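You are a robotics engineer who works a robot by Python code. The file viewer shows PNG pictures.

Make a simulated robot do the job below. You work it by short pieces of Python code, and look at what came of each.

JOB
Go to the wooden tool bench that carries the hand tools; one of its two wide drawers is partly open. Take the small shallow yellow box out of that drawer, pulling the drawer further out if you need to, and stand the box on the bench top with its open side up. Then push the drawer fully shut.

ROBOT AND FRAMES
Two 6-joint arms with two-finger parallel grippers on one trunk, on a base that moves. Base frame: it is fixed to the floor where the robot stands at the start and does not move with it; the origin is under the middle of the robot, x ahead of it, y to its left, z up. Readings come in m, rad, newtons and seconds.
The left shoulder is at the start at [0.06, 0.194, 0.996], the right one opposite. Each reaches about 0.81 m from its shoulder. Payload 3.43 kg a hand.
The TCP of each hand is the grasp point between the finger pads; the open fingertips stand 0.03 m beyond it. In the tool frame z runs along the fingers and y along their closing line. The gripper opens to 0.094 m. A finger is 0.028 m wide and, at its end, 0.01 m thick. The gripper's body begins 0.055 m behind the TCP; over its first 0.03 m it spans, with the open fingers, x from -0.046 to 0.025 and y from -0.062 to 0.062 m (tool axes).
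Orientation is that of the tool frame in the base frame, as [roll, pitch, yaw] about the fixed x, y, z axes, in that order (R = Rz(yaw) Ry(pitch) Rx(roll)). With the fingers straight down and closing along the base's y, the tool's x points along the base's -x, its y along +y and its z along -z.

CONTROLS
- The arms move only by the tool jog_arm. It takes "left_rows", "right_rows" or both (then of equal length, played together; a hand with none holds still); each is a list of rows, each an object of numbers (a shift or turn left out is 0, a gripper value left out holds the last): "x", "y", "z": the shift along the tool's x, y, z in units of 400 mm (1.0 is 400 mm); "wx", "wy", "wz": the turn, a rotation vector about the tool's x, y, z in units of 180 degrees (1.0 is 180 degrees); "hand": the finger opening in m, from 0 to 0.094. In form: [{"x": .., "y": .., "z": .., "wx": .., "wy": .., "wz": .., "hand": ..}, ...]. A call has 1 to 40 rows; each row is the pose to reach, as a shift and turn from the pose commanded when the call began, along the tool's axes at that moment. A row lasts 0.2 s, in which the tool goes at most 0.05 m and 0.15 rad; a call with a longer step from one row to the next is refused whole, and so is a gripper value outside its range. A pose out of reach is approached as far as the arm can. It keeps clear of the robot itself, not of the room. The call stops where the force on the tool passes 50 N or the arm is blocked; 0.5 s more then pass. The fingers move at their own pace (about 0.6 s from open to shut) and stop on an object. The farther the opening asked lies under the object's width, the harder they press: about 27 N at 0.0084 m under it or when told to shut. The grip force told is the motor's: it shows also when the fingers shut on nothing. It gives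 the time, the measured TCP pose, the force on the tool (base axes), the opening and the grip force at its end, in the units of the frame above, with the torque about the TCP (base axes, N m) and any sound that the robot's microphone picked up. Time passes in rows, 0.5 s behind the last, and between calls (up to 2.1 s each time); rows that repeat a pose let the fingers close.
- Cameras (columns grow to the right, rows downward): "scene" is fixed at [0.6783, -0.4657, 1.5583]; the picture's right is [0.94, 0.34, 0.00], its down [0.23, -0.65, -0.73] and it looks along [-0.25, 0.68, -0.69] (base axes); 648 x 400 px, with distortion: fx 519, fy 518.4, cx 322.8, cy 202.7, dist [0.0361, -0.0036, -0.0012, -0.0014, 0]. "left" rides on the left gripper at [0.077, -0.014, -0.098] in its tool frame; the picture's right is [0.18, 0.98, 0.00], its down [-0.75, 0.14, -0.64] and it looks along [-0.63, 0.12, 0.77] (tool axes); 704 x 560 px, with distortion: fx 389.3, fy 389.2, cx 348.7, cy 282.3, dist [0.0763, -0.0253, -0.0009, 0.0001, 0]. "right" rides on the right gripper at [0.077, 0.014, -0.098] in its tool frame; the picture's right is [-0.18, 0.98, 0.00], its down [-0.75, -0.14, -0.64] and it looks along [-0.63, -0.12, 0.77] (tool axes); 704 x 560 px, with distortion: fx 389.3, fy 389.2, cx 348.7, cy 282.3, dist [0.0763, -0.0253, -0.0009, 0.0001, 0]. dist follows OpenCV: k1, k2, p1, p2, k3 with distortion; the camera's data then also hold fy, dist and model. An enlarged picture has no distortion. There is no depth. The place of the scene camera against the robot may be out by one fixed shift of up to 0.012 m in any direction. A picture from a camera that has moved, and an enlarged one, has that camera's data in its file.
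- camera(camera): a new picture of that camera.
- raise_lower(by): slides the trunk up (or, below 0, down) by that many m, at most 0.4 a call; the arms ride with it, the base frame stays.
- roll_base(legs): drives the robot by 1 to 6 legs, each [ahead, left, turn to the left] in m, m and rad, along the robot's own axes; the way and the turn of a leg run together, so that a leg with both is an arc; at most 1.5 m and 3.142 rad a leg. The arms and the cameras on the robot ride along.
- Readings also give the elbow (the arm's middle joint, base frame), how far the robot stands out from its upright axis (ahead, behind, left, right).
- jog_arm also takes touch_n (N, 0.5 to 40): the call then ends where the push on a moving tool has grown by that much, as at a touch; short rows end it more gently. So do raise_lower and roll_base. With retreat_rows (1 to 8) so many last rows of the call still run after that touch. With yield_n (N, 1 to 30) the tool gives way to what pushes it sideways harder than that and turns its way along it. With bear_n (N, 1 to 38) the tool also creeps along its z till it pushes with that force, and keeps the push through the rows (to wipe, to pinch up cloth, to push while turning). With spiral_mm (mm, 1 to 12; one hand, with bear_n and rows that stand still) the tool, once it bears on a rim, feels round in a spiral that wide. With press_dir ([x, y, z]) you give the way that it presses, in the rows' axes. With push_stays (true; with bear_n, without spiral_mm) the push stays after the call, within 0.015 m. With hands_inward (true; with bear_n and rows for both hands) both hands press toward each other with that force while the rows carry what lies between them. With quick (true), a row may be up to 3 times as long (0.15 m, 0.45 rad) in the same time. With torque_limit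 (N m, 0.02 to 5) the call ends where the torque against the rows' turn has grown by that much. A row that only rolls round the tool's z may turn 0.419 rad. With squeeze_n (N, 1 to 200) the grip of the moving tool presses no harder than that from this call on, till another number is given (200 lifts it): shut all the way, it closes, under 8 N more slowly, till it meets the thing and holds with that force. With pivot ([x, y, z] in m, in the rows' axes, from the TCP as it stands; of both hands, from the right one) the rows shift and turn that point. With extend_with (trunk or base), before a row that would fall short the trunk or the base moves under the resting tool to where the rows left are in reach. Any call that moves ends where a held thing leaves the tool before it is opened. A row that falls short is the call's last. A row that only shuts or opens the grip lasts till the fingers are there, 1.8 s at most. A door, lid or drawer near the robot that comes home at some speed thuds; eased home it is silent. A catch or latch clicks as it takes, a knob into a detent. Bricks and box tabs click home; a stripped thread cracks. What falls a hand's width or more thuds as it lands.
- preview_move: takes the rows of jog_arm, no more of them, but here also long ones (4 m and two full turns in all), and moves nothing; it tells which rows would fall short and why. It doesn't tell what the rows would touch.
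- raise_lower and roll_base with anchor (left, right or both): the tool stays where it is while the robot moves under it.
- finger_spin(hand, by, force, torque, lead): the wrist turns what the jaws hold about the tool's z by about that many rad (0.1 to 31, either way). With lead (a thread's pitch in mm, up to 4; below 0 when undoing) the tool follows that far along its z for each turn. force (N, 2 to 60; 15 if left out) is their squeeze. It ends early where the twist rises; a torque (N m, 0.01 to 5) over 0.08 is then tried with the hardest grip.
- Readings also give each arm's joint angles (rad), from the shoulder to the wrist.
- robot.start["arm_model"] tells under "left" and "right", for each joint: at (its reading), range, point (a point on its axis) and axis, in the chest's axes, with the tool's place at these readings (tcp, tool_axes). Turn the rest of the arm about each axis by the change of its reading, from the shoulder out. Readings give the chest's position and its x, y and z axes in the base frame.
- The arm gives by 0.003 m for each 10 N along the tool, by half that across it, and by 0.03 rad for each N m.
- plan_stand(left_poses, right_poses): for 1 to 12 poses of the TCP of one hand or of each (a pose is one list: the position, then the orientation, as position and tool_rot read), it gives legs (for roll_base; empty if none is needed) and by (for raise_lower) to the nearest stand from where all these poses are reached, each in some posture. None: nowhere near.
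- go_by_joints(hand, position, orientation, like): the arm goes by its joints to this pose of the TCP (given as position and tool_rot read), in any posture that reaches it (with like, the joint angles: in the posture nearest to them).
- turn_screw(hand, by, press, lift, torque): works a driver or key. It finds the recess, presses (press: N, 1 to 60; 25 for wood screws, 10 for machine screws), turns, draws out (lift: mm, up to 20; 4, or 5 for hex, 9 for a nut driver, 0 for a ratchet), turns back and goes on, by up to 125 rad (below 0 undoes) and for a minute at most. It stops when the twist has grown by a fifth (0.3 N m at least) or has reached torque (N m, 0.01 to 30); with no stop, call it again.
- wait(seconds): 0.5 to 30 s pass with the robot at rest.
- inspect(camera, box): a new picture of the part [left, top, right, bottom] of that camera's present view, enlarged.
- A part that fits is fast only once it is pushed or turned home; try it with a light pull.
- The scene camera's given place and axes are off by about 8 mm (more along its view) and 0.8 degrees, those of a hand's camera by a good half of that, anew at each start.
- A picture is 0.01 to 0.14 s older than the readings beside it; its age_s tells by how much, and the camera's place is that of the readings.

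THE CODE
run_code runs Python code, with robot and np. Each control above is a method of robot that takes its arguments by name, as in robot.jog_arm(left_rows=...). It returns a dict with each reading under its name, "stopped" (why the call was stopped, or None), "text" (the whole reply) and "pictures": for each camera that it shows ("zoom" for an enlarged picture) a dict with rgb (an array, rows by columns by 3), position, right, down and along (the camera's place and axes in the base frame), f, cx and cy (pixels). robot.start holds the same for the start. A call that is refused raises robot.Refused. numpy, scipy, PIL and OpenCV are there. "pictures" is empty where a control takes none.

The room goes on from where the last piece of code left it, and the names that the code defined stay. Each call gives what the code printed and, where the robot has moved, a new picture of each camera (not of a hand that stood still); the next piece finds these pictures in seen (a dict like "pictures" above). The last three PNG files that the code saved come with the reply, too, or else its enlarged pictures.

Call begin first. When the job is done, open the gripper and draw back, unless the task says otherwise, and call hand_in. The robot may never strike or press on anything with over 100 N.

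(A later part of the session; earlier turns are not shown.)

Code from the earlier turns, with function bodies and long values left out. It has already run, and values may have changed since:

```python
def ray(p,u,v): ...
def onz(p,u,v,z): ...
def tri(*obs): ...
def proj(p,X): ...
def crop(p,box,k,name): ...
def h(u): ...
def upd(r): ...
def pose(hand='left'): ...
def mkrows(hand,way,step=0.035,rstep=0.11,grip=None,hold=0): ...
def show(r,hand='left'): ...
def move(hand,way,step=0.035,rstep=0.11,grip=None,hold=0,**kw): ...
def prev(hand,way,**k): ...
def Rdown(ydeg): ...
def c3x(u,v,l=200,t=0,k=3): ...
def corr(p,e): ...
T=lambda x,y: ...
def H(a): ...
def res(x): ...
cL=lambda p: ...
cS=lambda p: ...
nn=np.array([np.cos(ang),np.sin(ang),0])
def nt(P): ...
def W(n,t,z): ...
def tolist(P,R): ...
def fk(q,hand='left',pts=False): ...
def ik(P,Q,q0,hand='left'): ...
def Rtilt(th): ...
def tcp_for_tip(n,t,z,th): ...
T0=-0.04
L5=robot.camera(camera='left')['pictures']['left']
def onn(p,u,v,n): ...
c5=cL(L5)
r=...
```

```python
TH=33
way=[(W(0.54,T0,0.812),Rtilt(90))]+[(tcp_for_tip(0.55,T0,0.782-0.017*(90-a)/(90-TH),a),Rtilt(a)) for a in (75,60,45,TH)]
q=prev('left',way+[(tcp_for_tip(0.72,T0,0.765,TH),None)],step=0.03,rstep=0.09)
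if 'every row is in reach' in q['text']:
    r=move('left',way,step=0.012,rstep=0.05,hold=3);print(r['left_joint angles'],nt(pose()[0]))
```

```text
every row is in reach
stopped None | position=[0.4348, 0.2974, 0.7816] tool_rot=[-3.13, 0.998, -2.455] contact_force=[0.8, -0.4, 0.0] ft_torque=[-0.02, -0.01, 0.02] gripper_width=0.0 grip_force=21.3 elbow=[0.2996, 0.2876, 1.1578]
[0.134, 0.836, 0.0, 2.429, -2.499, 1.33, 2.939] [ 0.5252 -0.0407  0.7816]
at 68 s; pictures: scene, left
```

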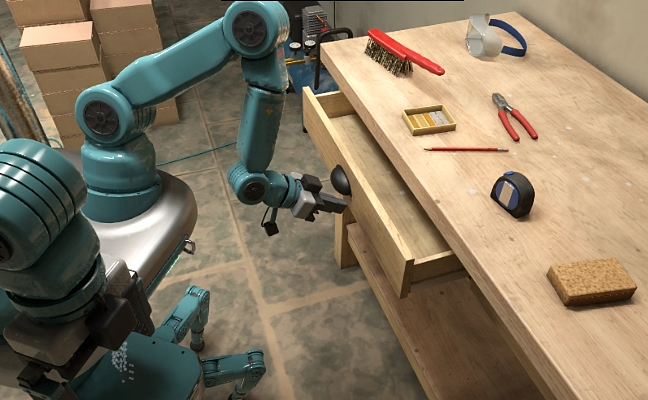

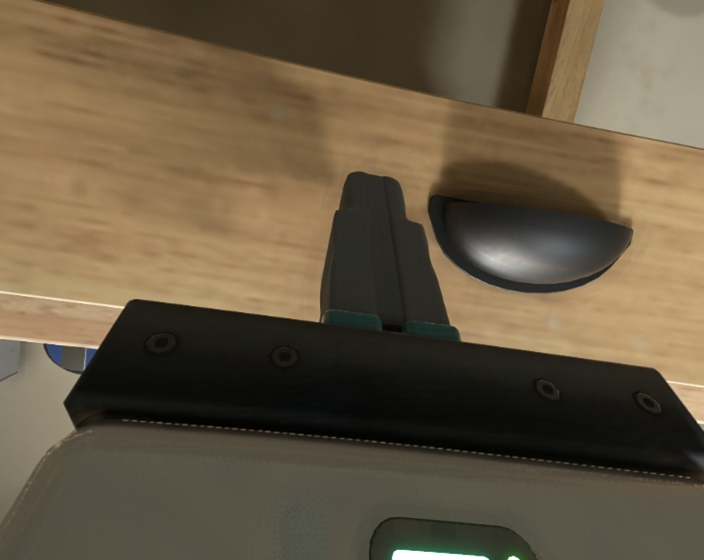

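```python
r=move('left',[(tcp_for_tip(0.665,T0,0.762,TH),Rtilt(TH))],step=0.005,touch_n=18)
print(nt(pose()[0]))
Z=robot.inspect(camera='scene',box=[300,140,540,330])
```

```text
stopped None | position=[0.5242, 0.3697, 0.7774] tool_rot=[3.139, 0.997, -2.47] contact_force=[-0.2, -0.1, -0.2] ft_torque=[0.01, -0.02, -0.01] gripper_width=0.0 grip_force=20.6 elbow=[0.2896, 0.3254, 1.1504]
[ 0.6402 -0.0403  0.7774]
at 73 s; pictures: scene, left, 068_zoom.png
```

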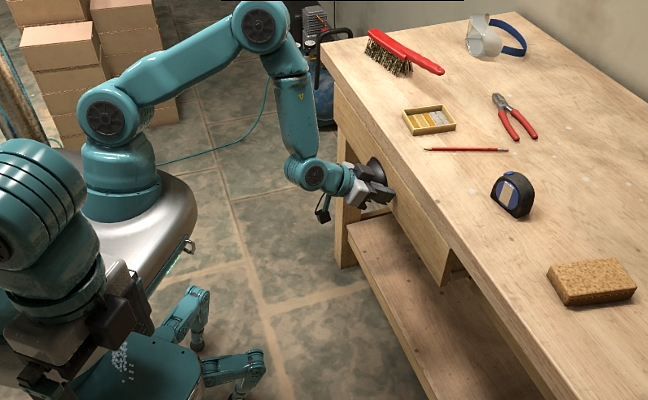

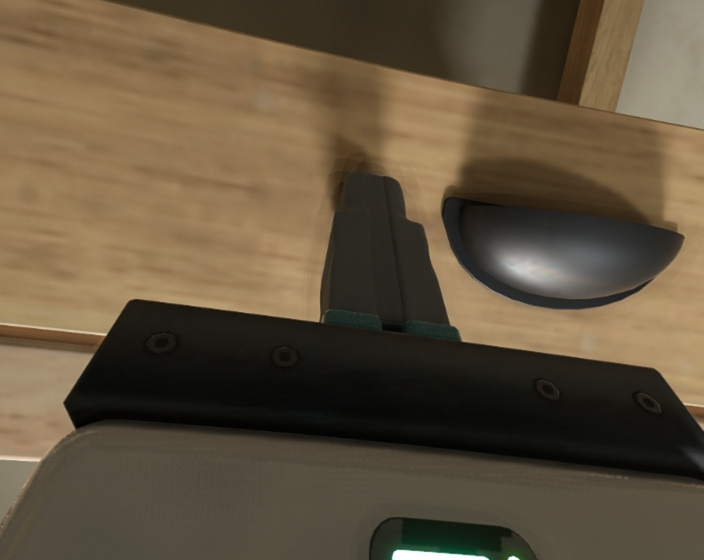

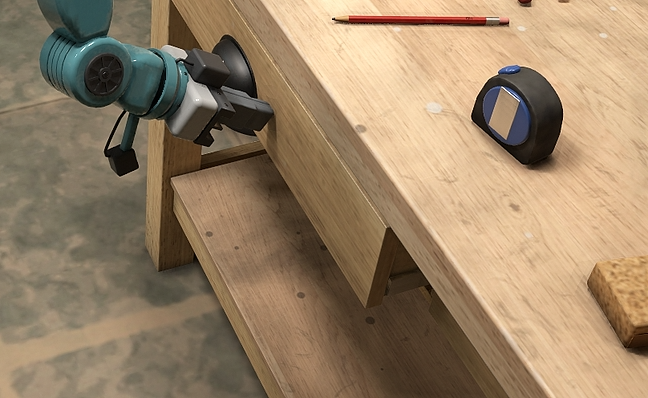

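```python
Zc=cS(Z['pictures']['zoom'])
print([nt(onz(Zc,*a,.712)) for a in [(366,307),(381,304),(432,305),(497,395)]])
TH=25
way=[(tcp_for_tip(0.655,T0,0.762,33),Rtilt(33)),(tcp_for_tip(0.655,T0,0.75,TH),Rtilt(TH))]
q=prev('left',way+[(tcp_for_tip(0.74,T0,0.75,TH),None)])
if 'every row is in reach' in q['text']:
    r=move('left',way,step=0.008,rstep=0.04,hold=1)
    r=move('left',[(tcp_for_tip(0.745,T0,0.75,TH),Rtilt(TH))],step=0.0025,touch_n=10);print(r['text']);print(nt(pose()[0]))
Z=robot.inspect(camera='scene',box=[300,140,540,330])
```

```text
[array([ 0.6714, -0.2732,  0.712 ]), array([ 0.6868, -0.2748,  0.712 ]), array([ 0.7325, -0.2921,  0.712 ]), array([ 0.7351, -0.3979,  0.712 ])]
every row is in reach
stopped None | position=[0.5143, 0.3626, 0.7641] tool_rot=[3.137, 1.132, -2.465] contact_force=[0.0, 0.4, 0.1] ft_torque=[-0.01, -0.01, 0.01] gripper_width=0.0 grip_force=21.1 elbow=[0.3082, 0.3225, 1.1164]
stopped stopped in row 31 (left hand): the force on the tool changed by as much as was asked; the commanded pose now lies on the row's line, as far along as the tool got | position=[0.5671, 0.4055, 0.7617] tool_rot=[3.136, 1.133, -2.466] contact_force=[-2.9, -3.2, 0.2] ft_torque=[-0.03, 0.02, 0.0] gripper_width=0.0 grip_force=21.1 elbow=[0.3063, 0.3347, 1.1023]
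time_s: 81.5
left_position: [0.5671, 0.4055, 0.7617]
left_tool_rot: [3.136, 1.133, -2.466]
left_contact_force: [-2.9, -3.2, 0.2]
left_ft_torque: [-0.03, 0.02, 0.0]
left_gripper_width: 0.0
left_grip_force: 21.1
left_joint angles: [0.36, 0.97, 0.0, 1.843, -2.681, 1.065, 2.716]
left_elbow: [0.3063, 0.3347, 1.1023]
right_position: [0.3943, -0.2894, 1.0959]
right_tool_rot: [-3.142, 0.0, -3.14]
right_contact_force: [0.3, 0.5, -0.6]
right_ft_torque: [-0.04, -0.01, -0.04]
right_gripper_width: 0.0942
right_grip_force: 0.0
right_joint angles: [-0.058, 0.106, 0.0, 1.574, -0.351, 1.487, 0.091]
right_elbow: [0.1129, -0.3011, 1.2905]
left joints allow a turn about the tool's z of: [5.585, -0.175]
trunk travel left (down, up): [-0.424, 0.166]
robot x, y, heading: [-0.0179, -0.007, 0.004]
stands out: [0.616, 0.313, 0.437, 0.36]
chest position: [-0.0162, -0.0049, 0.9941]
chest axes: [[1.0, 0.0017, 0.0005], [-0.0017, 1.0, 0.0003], [-0.0005, -0.0003, 1.0]]
heard: click
stopped in row 31 (left hand): the force on the tool changed by as much as was asked; the commanded pose now lies on the row's line, as far along as the tool got
[ 0.6961 -0.0393  0.7617]
at 82 s; pictures: scene, left, 073_zoom.png
```

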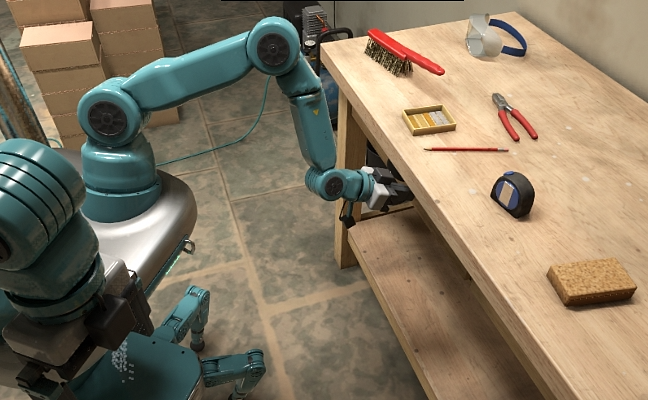

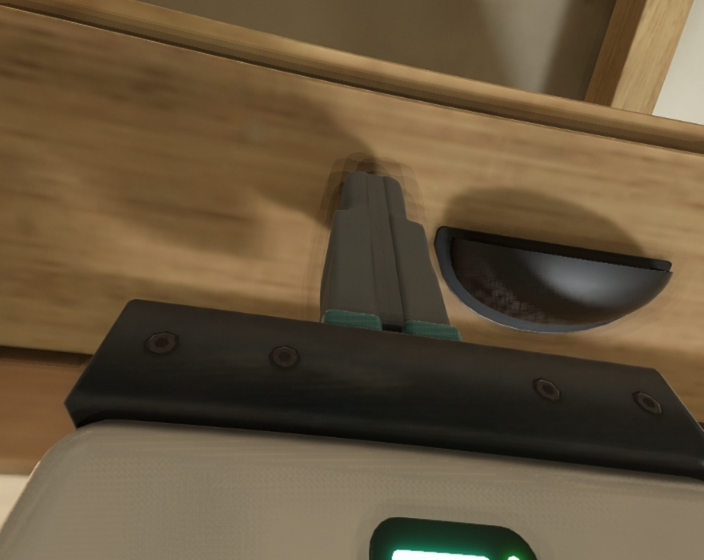

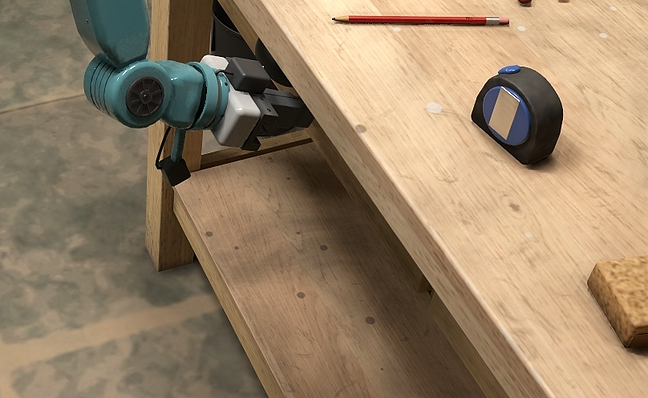

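```python
p,R=pose()
r=move('left',[(p+nn*0.008,R)],step=0.001,touch_n=10,hold=2);print(nt(pose()[0]),[l for l in r['text'].split('\n') if 'heard' in l])
r=move('left',[(p-nn*0.02,R)],step=0.005);print([l for l in r['text'].split('\n') if 'heard' in l])
way=[(tcp_for_tip(0.60,T0-0.04,0.77,33),Rtilt(33))]
q=prev('left',way)
if 'every row is in reach' in q['text']:
    r=move('left',way,step=0.015,rstep=0.05,hold=3);print([l for l in r['text'].split('\n') if 'heard' in l])
```

```text
stopped stopped in row 7 (left hand): the force on the tool changed by as much as was asked; the commanded pose now lies on the row's line, as far along as the tool got | position=[0.567, 0.4039, 0.7601] tool_rot=[3.136, 1.128, -2.468] contact_force=[-2.5, -1.9, 1.6] ft_torque=[0.01, -0.02, -0.04] gripper_width=0.0 grip_force=21.3 elbow=[0.3088, 0.3345, 1.1028]
[ 0.695  -0.0405  0.7601] []
stopped None | position=[0.5524, 0.3959, 0.7638] tool_rot=[-3.139, 1.136, -2.46] contact_force=[-0.4, -0.2, 0.5] ft_torque=[-0.01, 0.03, 0.04] gripper_width=0.0 grip_force=21.2 elbow=[0.306, 0.3307, 1.1073]
[]
every row is in reach
stopped None | position=[0.4987, 0.2976, 0.7852] tool_rot=[3.139, 1.001, -2.465] contact_force=[-0.1, 0.3, 0.0] ft_torque=[0.02, -0.01, 0.01] gripper_width=0.0 grip_force=21.3 elbow=[0.304, 0.2786, 1.1575]
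[]
at 87 s; pictures: scene, left
```

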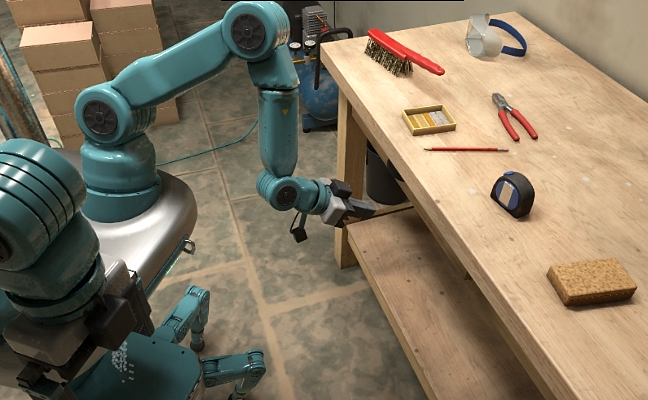

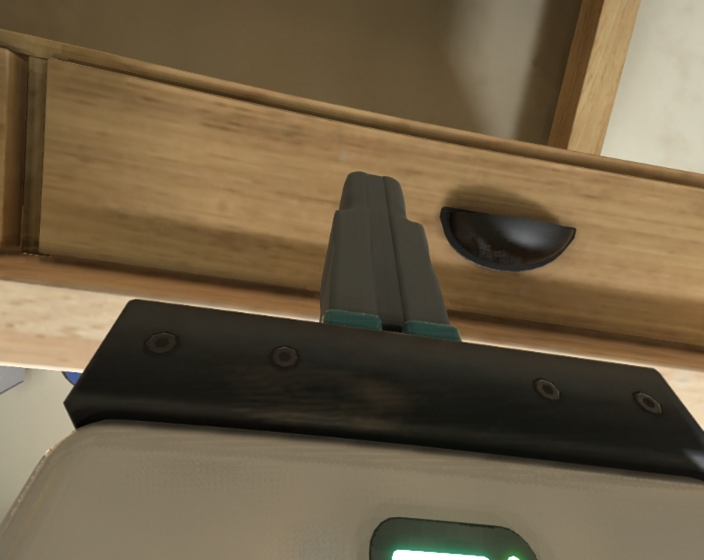

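```python
L6=cL(seen['left'])
for n in (.72,.73,.74): print(n,[nt(onn(L6,*a,n)) for a in [(441,207),(577,228),(47,58),(39,253),(5,48),(700,188)]])
Za=robot.inspect(camera='left',box=[0,20,280,290])
way=[(tcp_for_tip(0.56,T0-0.02,0.80,45),Rtilt(45)),(tcp_for_tip(0.53,T0,0.84,65),Rtilt(65)),(W(0.50,T0,0.93),Rtilt(90)),(W(0.50,0.02,1.05),Rtilt(90))]
q=prev('left',way)
if 'every row is in reach' in q['text']:
    r=move('left',way,step=0.02,rstep=0.07,hold=1)
    r=upd(robot.jog_arm(left_rows=[dict(hand=0.094)]*4,squeeze_n=200));show(r)
r=upd(robot.wait(seconds=2))
Zb=robot.inspect(camera='scene',box=[340,10,580,230])
```

```text
0.72 [array([ 0.72  , -0.0127,  0.7527]), array([0.72  , 0.0876, 0.7519]), array([ 0.72  , -0.2621,  0.7102]), array([ 0.72  , -0.2619,  0.8239]), array([ 0.72  , -0.2836,  0.7097]), array([0.72  , 0.1692, 0.7112])]
0.73 [array([ 0.73  , -0.0094,  0.7517]), array([0.73  , 0.0946, 0.7509]), array([ 0.73  , -0.2681,  0.7076]), array([ 0.73  , -0.2678,  0.8256]), array([ 0.73  , -0.2904,  0.7071]), array([0.73  , 0.1793, 0.7087])]
0.74 [array([ 0.74  , -0.0061,  0.7507]), array([0.74  , 0.1017, 0.7499]), array([ 0.74  , -0.2741,  0.7051]), array([ 0.74  , -0.2738,  0.8273]), array([ 0.74  , -0.2972,  0.7046]), array([0.74  , 0.1894, 0.7062])]
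every row is in reach
stopped None | position=[0.3763, 0.3286, 1.0502] tool_rot=[3.139, -0.003, -2.463] contact_force=[0.7, -0.3, 0.1] ft_torque=[-0.04, 0.01, 0.01] gripper_width=0.0 grip_force=21.5 elbow=[0.096, 0.3066, 1.2884]
stopped None | position=[0.3776, 0.3284, 1.0503] tool_rot=[3.139, -0.003, -2.463] contact_force=[0.6, -0.1, 0.0] ft_torque=[0.01, -0.01, 0.01] gripper_width=0.0942 grip_force=0.1 elbow=[0.0973, 0.3033, 1.2888]
at 95 s; pictures: scene, left, 080_zoom.png, 085_zoom.png
```

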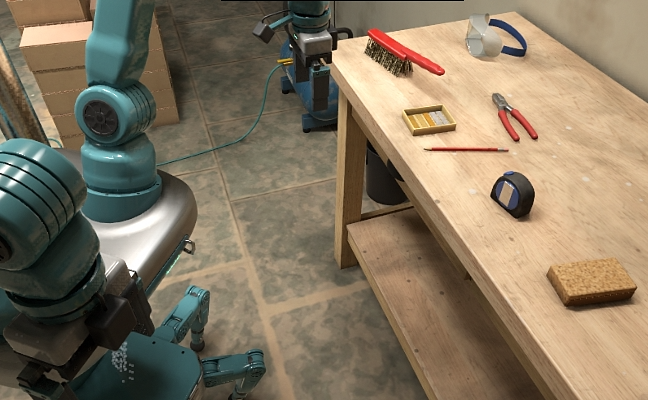

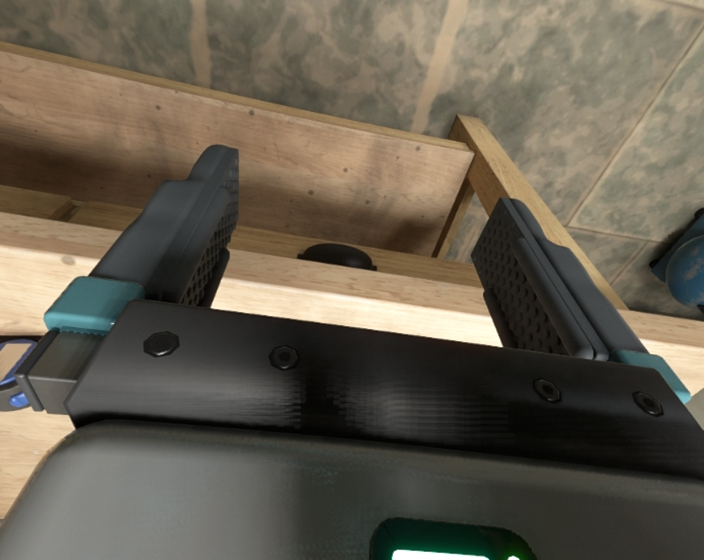

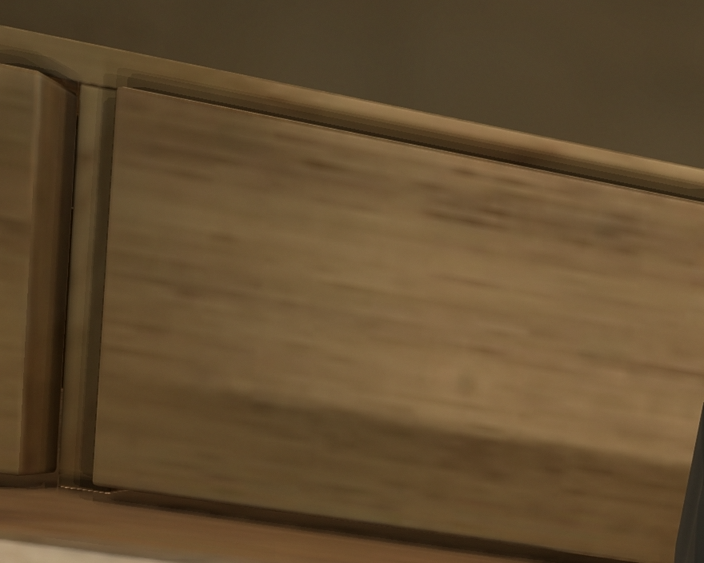

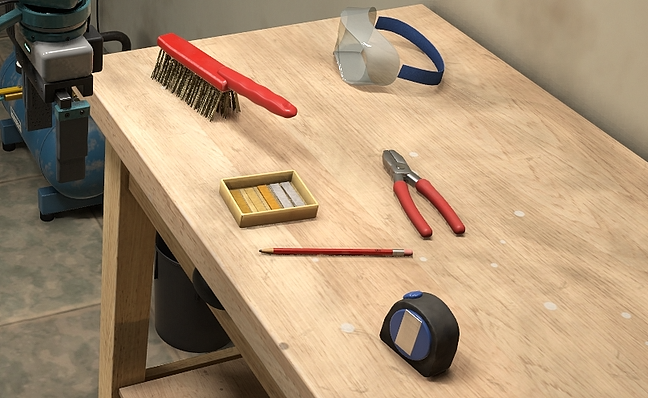

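Request:
hand_in()

```text
Handed in.
```

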